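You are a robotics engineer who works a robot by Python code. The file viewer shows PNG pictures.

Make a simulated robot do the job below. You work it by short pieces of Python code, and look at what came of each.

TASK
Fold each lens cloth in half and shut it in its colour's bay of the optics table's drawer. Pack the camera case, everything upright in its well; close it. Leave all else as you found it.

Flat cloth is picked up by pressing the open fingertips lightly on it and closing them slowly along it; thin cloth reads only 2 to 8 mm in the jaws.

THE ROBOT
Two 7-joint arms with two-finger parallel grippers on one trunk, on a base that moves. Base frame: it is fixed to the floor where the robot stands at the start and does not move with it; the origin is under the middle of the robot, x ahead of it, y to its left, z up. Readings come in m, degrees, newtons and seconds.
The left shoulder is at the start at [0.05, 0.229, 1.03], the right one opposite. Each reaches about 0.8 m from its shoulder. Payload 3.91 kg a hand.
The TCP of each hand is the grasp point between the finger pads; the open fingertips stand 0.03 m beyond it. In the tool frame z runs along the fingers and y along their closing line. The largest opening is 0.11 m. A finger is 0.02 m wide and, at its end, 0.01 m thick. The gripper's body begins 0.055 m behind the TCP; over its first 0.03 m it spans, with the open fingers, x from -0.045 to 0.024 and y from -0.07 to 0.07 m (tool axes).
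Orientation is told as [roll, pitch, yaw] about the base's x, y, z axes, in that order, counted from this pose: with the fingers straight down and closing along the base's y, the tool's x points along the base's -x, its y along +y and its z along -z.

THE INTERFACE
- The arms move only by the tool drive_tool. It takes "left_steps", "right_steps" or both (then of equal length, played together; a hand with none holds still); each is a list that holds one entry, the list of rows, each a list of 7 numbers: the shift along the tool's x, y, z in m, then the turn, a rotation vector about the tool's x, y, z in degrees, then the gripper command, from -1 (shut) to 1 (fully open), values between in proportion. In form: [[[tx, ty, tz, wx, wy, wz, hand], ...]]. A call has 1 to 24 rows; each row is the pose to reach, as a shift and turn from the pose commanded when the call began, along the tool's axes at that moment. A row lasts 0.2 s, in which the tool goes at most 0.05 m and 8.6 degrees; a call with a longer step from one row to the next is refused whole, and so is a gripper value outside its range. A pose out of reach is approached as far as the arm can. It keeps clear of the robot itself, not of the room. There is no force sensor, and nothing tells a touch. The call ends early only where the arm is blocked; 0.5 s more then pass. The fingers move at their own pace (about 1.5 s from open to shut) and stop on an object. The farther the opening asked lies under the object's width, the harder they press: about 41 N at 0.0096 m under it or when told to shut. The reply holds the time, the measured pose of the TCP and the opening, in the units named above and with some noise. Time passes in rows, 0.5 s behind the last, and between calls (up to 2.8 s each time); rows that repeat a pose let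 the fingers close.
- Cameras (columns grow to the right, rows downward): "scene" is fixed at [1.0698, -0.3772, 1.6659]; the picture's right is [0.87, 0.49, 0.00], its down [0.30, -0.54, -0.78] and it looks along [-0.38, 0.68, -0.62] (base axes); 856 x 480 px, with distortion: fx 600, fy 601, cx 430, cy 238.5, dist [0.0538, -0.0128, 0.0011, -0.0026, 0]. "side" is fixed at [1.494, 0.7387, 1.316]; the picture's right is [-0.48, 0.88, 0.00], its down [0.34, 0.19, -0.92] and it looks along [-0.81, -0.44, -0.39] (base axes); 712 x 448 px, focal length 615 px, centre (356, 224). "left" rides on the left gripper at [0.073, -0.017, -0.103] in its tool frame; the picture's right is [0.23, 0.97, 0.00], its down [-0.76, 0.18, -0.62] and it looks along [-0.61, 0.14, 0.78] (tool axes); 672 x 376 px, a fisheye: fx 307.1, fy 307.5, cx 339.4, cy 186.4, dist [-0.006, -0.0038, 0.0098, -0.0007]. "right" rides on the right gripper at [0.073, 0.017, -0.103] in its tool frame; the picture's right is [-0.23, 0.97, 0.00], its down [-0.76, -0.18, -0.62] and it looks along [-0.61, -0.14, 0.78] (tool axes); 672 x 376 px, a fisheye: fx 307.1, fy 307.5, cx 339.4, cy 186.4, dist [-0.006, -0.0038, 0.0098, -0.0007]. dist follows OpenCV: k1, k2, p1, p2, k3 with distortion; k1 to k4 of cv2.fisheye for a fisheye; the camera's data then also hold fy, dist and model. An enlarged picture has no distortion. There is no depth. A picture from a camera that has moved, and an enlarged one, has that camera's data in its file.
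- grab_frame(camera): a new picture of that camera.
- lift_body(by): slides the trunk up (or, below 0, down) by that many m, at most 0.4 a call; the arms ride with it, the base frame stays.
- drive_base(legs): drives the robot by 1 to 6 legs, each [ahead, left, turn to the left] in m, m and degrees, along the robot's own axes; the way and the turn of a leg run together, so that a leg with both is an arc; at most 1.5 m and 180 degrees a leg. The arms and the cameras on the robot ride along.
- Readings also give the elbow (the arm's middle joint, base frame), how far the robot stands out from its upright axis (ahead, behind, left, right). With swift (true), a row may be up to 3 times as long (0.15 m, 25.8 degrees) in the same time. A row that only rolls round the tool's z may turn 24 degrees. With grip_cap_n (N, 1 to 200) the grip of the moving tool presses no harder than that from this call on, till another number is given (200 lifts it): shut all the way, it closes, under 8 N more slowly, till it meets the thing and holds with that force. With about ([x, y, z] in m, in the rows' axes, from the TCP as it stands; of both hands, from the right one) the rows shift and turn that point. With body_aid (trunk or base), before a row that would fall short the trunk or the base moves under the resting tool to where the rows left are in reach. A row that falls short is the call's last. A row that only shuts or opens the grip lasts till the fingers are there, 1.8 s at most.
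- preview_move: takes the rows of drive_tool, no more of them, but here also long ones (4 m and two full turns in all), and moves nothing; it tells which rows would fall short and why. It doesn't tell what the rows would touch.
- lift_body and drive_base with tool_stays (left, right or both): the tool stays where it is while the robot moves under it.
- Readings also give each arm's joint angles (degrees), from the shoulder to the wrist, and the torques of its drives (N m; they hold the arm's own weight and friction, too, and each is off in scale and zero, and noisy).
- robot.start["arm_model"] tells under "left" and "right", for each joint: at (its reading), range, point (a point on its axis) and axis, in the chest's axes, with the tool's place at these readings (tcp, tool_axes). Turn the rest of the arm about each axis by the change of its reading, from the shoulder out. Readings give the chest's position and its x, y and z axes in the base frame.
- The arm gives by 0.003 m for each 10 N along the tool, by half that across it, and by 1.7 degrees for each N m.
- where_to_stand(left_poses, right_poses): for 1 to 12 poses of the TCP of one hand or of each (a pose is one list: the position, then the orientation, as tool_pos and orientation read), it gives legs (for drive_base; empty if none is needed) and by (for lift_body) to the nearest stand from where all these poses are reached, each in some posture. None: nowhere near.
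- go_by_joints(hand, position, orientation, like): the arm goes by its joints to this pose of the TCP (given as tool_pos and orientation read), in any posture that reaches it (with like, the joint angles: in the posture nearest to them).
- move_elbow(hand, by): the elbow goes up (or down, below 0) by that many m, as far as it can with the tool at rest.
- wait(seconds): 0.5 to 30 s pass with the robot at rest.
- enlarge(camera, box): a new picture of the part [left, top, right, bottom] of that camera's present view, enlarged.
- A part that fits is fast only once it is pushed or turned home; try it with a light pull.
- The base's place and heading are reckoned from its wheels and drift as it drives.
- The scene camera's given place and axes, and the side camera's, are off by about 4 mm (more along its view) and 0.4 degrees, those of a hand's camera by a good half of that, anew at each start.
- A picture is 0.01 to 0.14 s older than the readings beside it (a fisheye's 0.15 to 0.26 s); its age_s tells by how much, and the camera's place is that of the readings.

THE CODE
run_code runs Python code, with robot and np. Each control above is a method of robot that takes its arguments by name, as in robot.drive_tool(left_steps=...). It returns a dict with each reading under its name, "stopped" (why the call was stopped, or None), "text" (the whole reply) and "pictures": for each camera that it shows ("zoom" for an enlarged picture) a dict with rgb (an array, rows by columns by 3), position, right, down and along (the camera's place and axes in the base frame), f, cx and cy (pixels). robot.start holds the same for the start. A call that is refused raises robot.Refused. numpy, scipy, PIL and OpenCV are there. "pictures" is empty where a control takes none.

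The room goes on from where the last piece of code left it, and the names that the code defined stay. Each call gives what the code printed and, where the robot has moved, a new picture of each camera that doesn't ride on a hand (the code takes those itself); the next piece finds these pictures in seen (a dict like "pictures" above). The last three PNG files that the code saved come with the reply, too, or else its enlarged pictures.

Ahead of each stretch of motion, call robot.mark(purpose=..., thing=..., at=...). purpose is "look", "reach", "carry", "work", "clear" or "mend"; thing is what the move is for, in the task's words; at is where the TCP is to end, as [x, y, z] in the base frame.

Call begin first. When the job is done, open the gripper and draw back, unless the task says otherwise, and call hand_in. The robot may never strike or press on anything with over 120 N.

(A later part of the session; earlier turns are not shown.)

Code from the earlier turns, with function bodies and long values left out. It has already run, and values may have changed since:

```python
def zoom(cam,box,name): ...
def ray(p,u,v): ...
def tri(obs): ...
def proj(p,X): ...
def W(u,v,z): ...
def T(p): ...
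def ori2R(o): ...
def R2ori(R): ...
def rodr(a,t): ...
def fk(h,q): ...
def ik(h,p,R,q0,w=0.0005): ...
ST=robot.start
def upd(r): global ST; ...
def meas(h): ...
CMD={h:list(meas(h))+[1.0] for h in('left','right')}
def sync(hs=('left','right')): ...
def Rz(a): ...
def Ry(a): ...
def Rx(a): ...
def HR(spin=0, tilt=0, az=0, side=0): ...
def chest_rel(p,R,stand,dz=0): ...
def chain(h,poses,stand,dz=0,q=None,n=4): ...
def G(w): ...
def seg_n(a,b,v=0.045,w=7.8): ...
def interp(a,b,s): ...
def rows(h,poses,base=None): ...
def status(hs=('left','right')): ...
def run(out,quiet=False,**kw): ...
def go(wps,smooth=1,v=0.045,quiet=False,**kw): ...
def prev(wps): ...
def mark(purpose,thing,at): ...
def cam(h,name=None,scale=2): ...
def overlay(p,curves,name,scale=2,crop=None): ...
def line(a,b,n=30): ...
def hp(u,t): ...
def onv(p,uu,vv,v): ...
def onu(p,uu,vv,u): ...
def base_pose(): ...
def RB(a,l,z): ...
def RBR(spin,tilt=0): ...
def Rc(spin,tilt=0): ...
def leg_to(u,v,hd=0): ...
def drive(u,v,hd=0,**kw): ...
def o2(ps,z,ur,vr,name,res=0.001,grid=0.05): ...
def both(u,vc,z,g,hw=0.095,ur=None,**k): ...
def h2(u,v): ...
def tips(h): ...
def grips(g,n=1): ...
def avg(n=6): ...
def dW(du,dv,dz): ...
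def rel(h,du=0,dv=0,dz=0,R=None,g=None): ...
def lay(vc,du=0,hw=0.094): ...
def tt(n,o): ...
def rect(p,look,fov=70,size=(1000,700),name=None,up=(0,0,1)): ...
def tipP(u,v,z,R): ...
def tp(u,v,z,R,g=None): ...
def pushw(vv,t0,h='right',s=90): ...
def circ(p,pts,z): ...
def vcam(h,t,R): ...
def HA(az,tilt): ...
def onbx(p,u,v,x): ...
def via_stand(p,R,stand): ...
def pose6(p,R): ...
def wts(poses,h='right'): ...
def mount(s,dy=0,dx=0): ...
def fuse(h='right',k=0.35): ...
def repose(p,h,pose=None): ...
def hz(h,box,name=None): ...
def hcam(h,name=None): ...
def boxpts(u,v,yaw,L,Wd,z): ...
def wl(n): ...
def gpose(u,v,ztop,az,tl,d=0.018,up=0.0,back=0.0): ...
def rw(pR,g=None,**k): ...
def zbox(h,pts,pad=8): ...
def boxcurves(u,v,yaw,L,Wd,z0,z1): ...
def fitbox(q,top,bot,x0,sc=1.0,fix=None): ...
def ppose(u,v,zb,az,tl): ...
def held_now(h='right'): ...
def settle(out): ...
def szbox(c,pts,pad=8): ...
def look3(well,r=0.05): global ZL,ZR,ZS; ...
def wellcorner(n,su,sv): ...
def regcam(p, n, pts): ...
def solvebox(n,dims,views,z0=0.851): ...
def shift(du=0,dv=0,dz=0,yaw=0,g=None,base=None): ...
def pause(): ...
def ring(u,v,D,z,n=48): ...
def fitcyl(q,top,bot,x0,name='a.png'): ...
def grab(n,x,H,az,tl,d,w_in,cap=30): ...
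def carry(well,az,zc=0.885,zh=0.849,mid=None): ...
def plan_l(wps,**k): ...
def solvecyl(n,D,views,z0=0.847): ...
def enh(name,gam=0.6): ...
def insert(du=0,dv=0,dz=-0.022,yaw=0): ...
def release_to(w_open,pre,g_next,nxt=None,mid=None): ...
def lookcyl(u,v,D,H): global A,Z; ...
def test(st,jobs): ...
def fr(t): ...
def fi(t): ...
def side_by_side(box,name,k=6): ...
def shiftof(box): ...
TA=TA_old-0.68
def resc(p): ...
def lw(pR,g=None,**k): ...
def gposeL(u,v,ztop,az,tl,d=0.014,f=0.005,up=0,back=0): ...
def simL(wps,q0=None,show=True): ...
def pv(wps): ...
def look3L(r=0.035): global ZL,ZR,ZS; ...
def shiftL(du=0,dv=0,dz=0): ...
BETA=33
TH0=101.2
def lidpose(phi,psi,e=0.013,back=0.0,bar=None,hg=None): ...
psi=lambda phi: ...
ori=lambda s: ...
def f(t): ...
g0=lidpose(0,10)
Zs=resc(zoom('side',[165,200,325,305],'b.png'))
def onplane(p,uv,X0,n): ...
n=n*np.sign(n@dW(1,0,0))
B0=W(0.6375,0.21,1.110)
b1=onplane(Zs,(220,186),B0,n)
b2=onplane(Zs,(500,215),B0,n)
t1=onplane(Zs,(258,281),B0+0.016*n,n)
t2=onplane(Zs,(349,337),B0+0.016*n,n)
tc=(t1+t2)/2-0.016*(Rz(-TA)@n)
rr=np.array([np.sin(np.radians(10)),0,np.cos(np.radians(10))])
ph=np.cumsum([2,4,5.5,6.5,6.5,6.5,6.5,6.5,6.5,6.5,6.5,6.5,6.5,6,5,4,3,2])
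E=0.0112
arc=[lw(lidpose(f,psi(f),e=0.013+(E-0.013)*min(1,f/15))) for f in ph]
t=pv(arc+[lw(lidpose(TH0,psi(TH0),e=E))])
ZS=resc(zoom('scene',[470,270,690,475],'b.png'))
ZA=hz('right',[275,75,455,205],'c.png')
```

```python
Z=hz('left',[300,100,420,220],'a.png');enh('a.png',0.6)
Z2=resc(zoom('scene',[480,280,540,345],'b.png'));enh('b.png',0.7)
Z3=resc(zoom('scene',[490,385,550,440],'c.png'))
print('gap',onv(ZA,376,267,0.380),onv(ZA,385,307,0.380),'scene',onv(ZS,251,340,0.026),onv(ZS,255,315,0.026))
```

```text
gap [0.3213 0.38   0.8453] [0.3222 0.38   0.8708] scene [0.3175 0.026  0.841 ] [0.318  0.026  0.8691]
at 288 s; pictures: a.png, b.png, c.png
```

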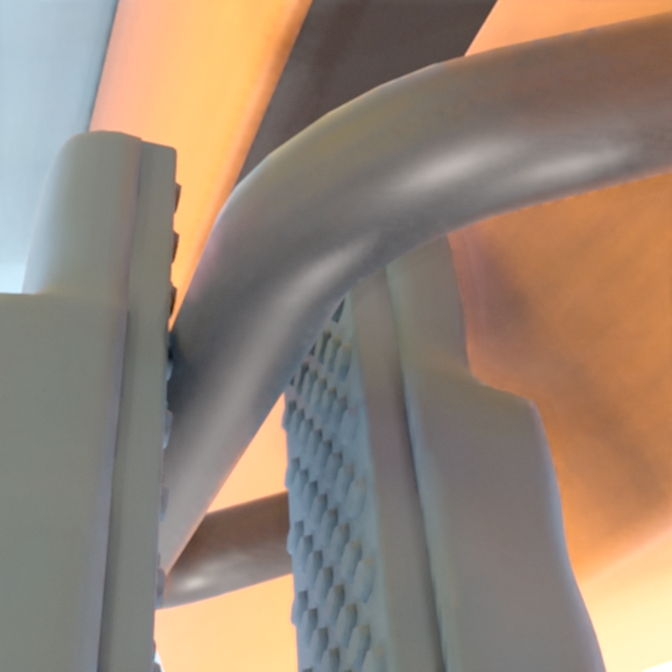

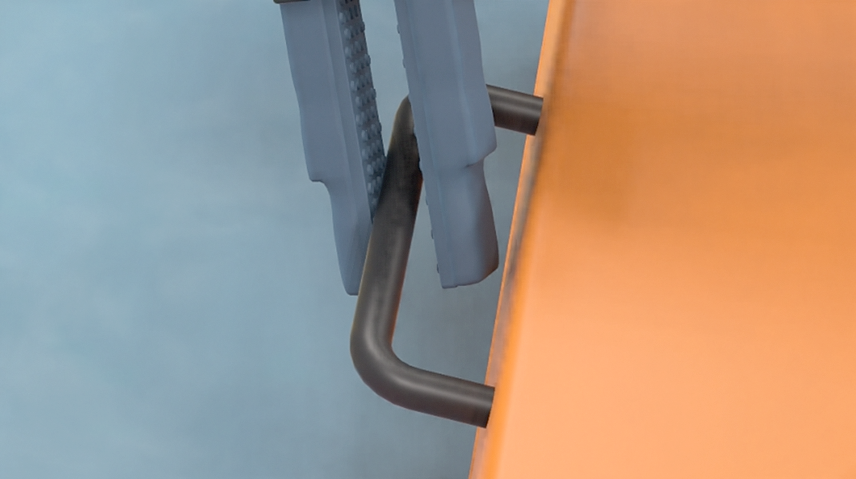

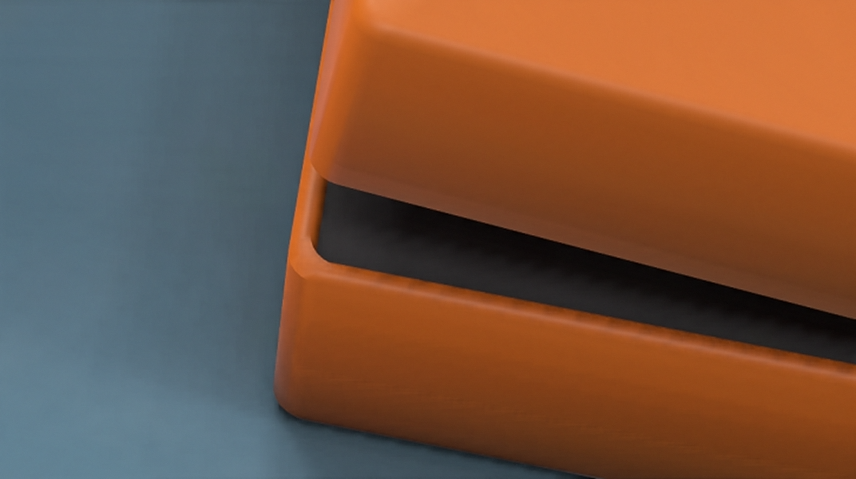

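```python
ph=[97.8,99.2,100.5,101.6,102.5,103.3]
arc=[lw(lidpose(f,psi(f),e=E)) for f in ph]
go(arc,smooth=0);pause()
print(ST['left_joint torques'],ST['left_grip_width'])
Z=hcam('left','a.png')
ZS=resc(zoom('scene',[490,380,680,475],'b.png'))
ZA=hz('right',[335,85,465,185],'c.png');enh('c.png',0.8)
```

```text
t 289.4 rows 6 chest [0.7449, 1.0015, 1.172]
  left T [0.2798 0.225  0.8743] err mm [-1.3 -1.2  0.8] ang 0.2 w 0.0128 q [71, 3, -86, 51, 35, -89, 65]
[15.06, -0.56, 3.44, 0.07, -0.55, -0.7, -0.01] 0.0129
at 290 s; pictures: scene, side, a.png, b.png, c.png
```

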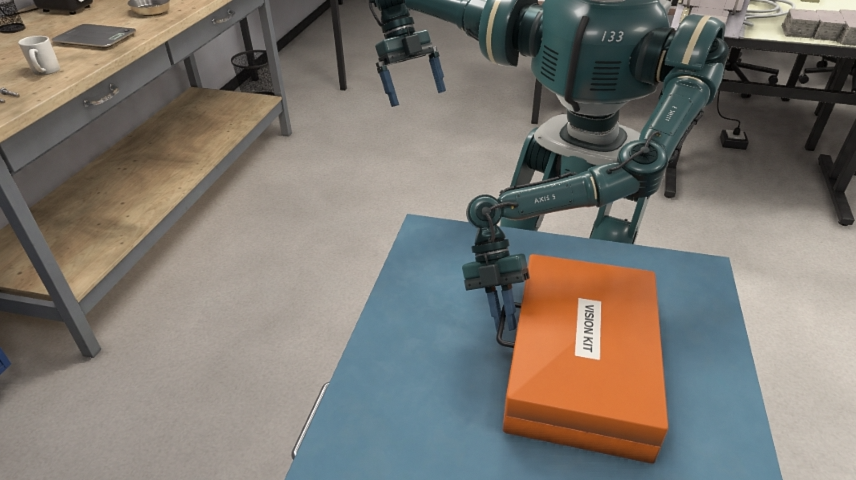

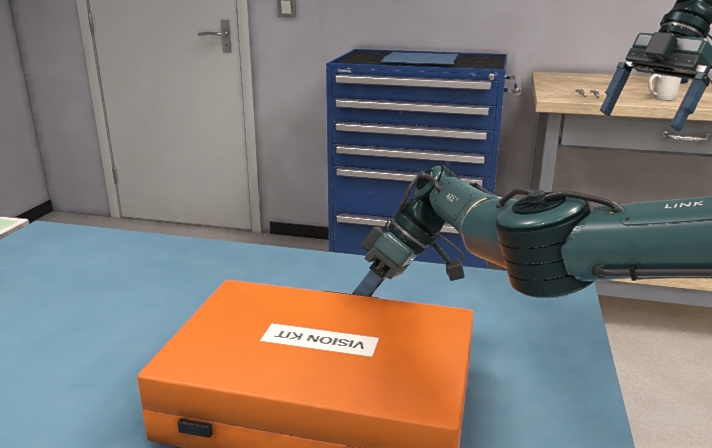

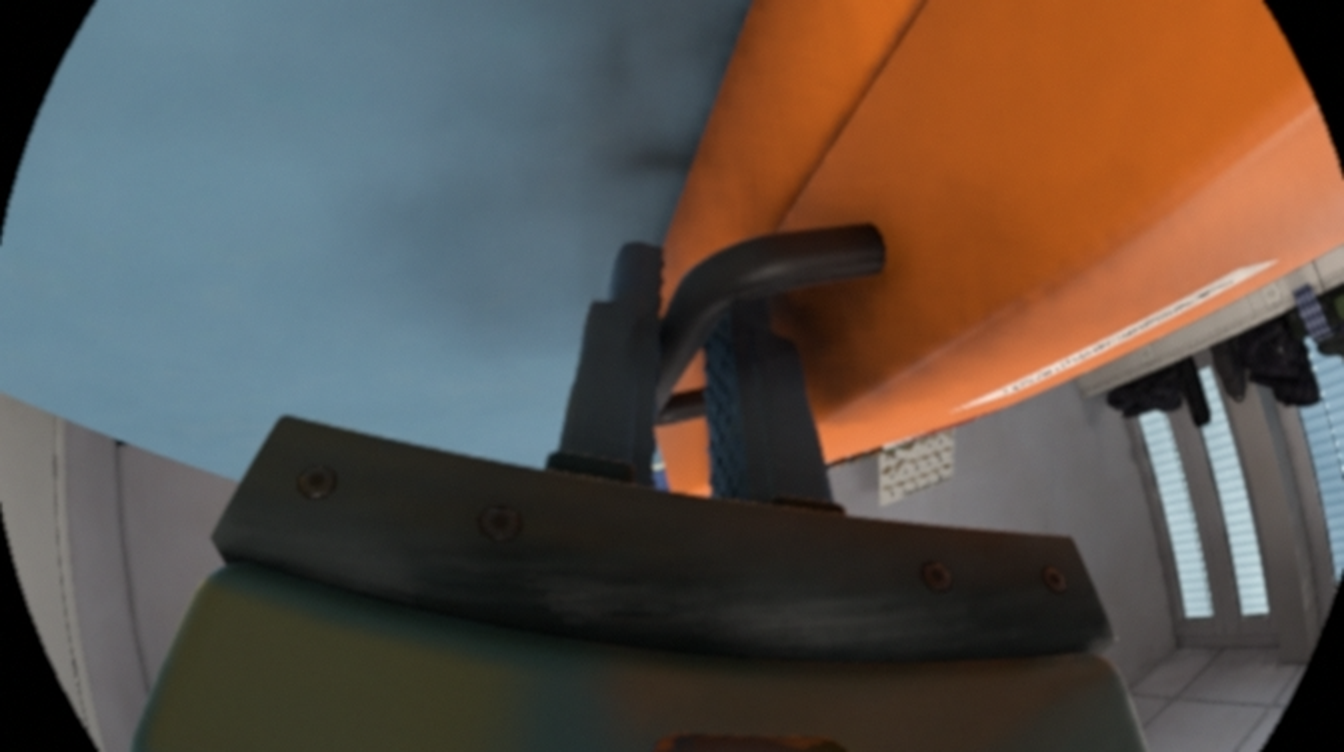

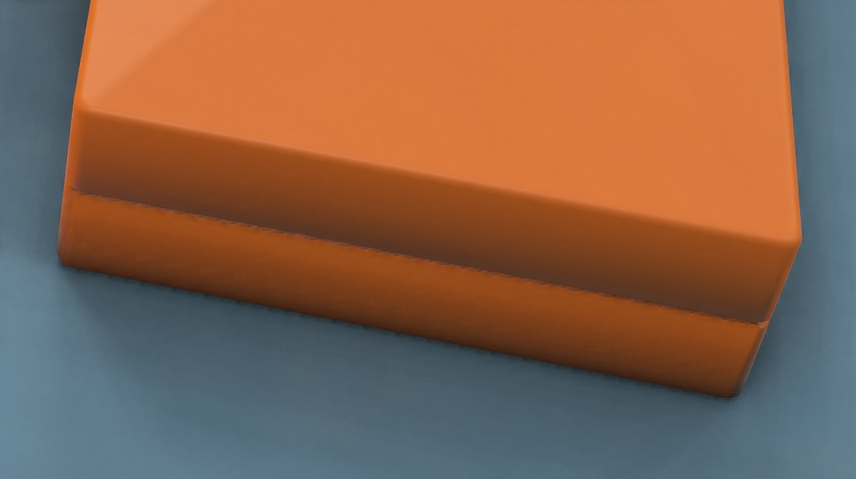

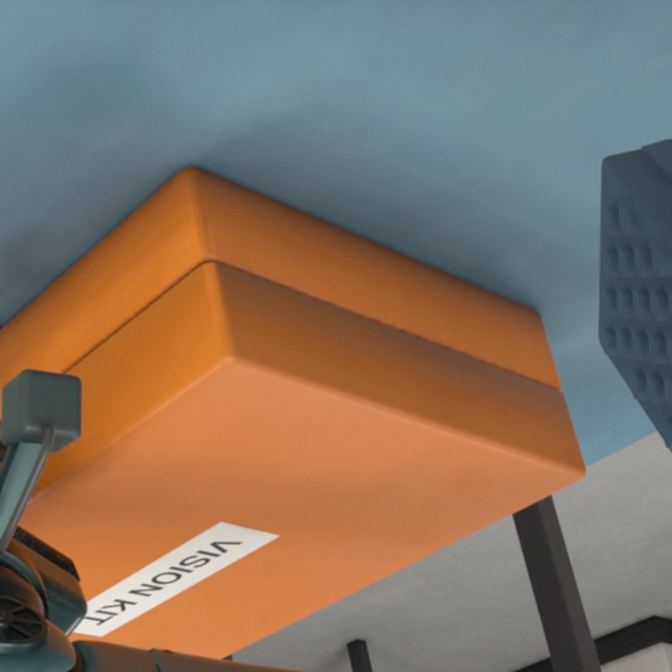

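```python
p,R=CMD['left'][:2]
out=(p-0.05*R[:,2],R);fin=(W(0.29,0.40,1.06),HA(262,33))
w1=[dict(left=(None,None,G(0.018))),lw(out,G(0.018),v=0.018)];w2=[lw((W(0.26,0.30,0.98),interp([*out,0],[*fin,0],0.4)[1]),G(0.05)),lw(fin,1)]
t=pv(w1+w2);print(t);assert 'every row' in t
mark('clear','case lid',fin[0])
go(w1+w2,smooth=0);pause()
status()
sc=cam('scene')
print('handle',shiftof((280,380,340,470)),'case bottom corner',shiftof((490,422,540,450)),shiftof((625,450,670,478)))
ZS=resc(zoom('scene',[480,240,700,475],'a.png'))
hcam('right','b.png');hcam('left','c.png')
```

```text
every row is in reach
t 292.4 rows 9 chest [0.7445, 1.001, 1.1696]
  left T [0.2896 0.3997 1.0583] err mm [-0.4 -0.3 -1.7] ang 0.2 w 0.1099 q [91, 23, -82, 112, 61, -102, 96]
  left T [0.2893 0.4002 1.0584] err mm [-0.7  0.2 -1.6] ang 0.1 w 0.1099 q [91, 23, -82, 112, 61, -103, 96]
  right T [0.017  0.6158 1.1238] err mm [-0.1 -0.   0.1] ang 0.0 w 0.1096 q [-29, 97, 51, 124, 121, -77, -27]
handle [ 0.03 -0.05] case bottom corner [-0.08 -0.  ] [ 0.8  -0.19]
at 293 s; pictures: scene, side, a.png, b.png, c.png
```

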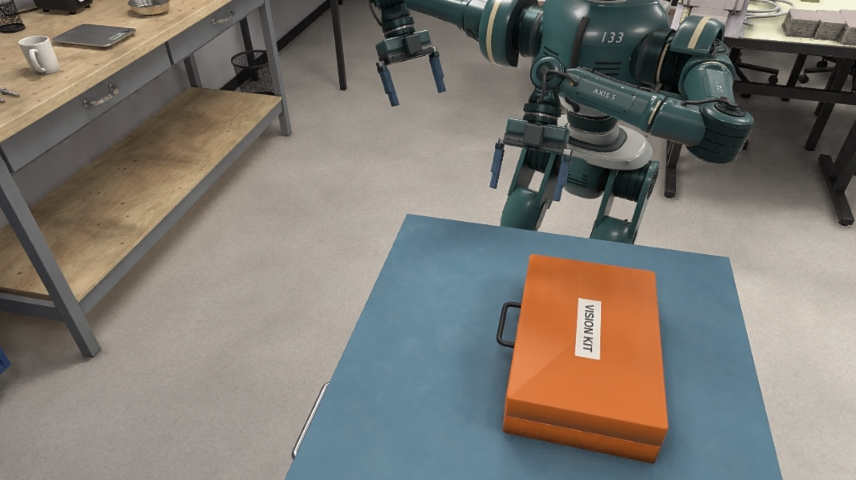

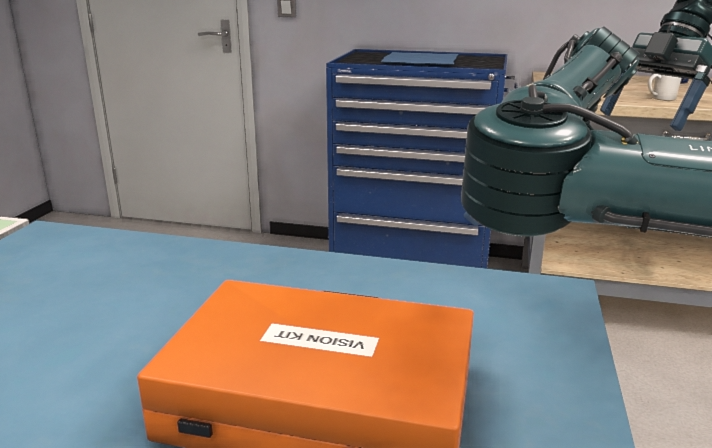

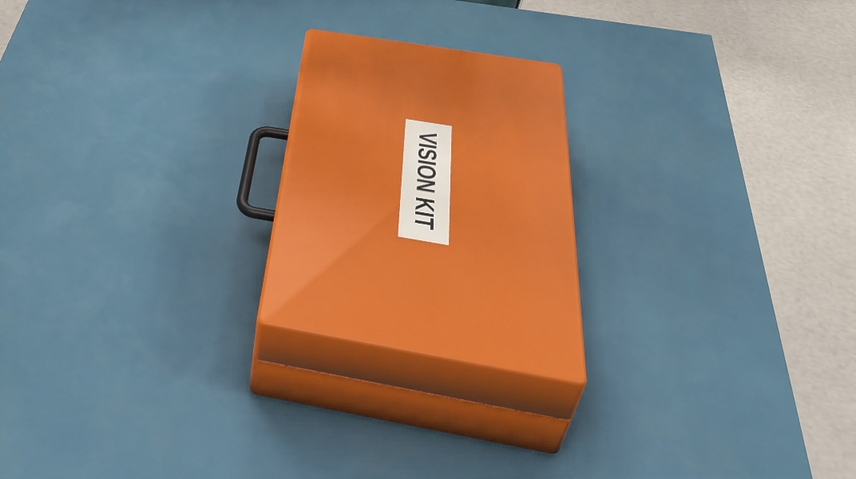

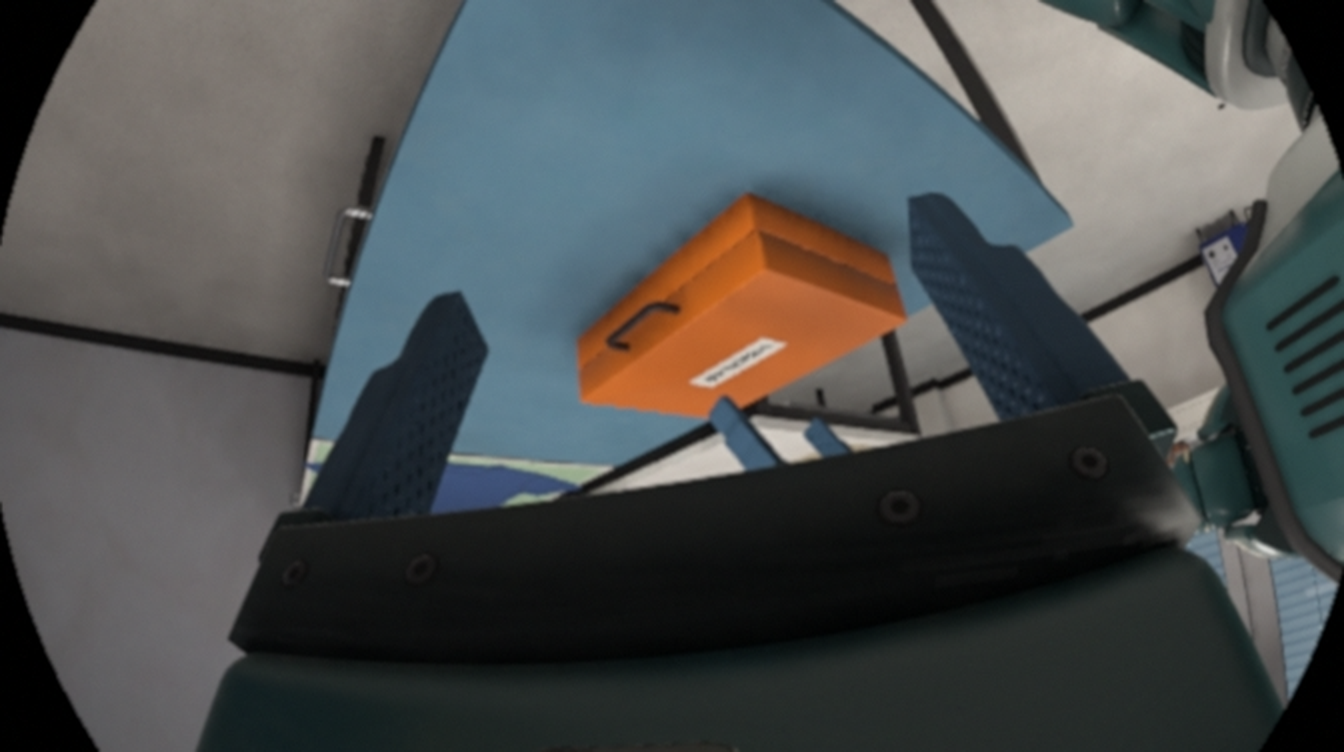

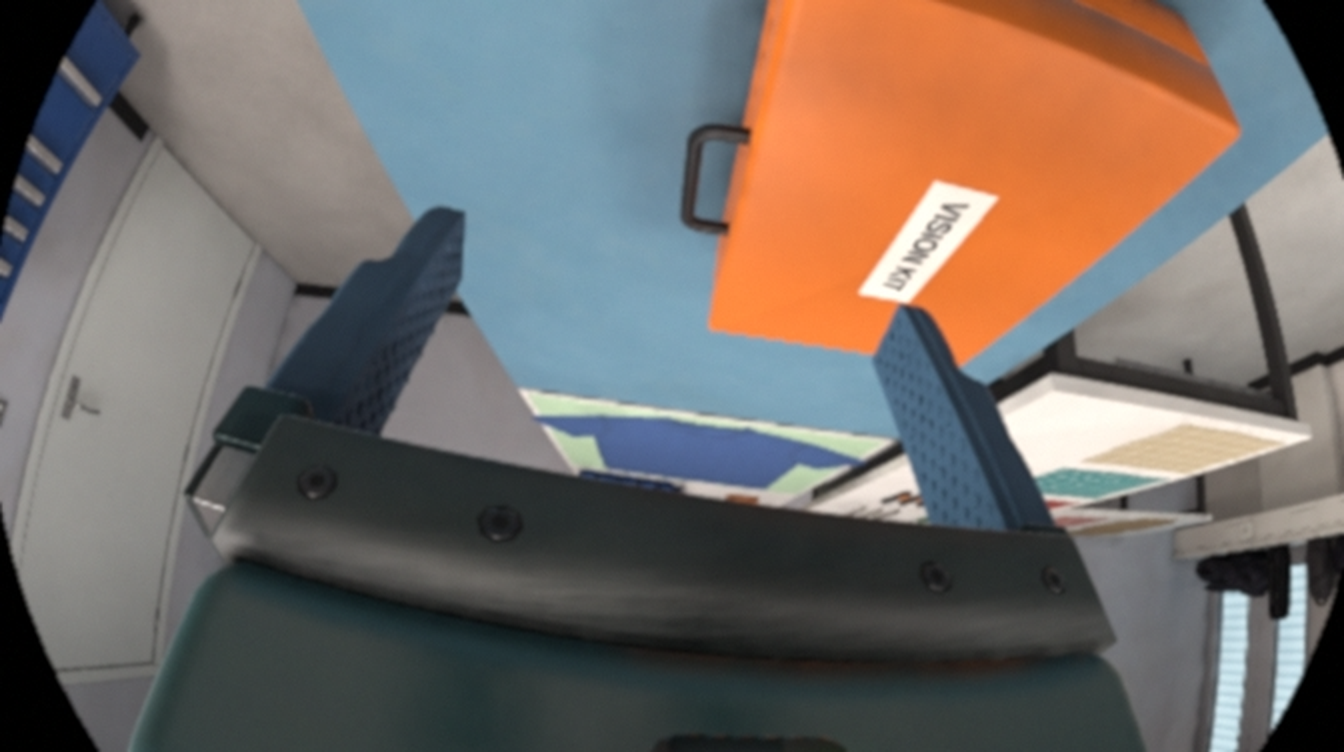

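Request:
hand_in()

```text
Handed in.
```

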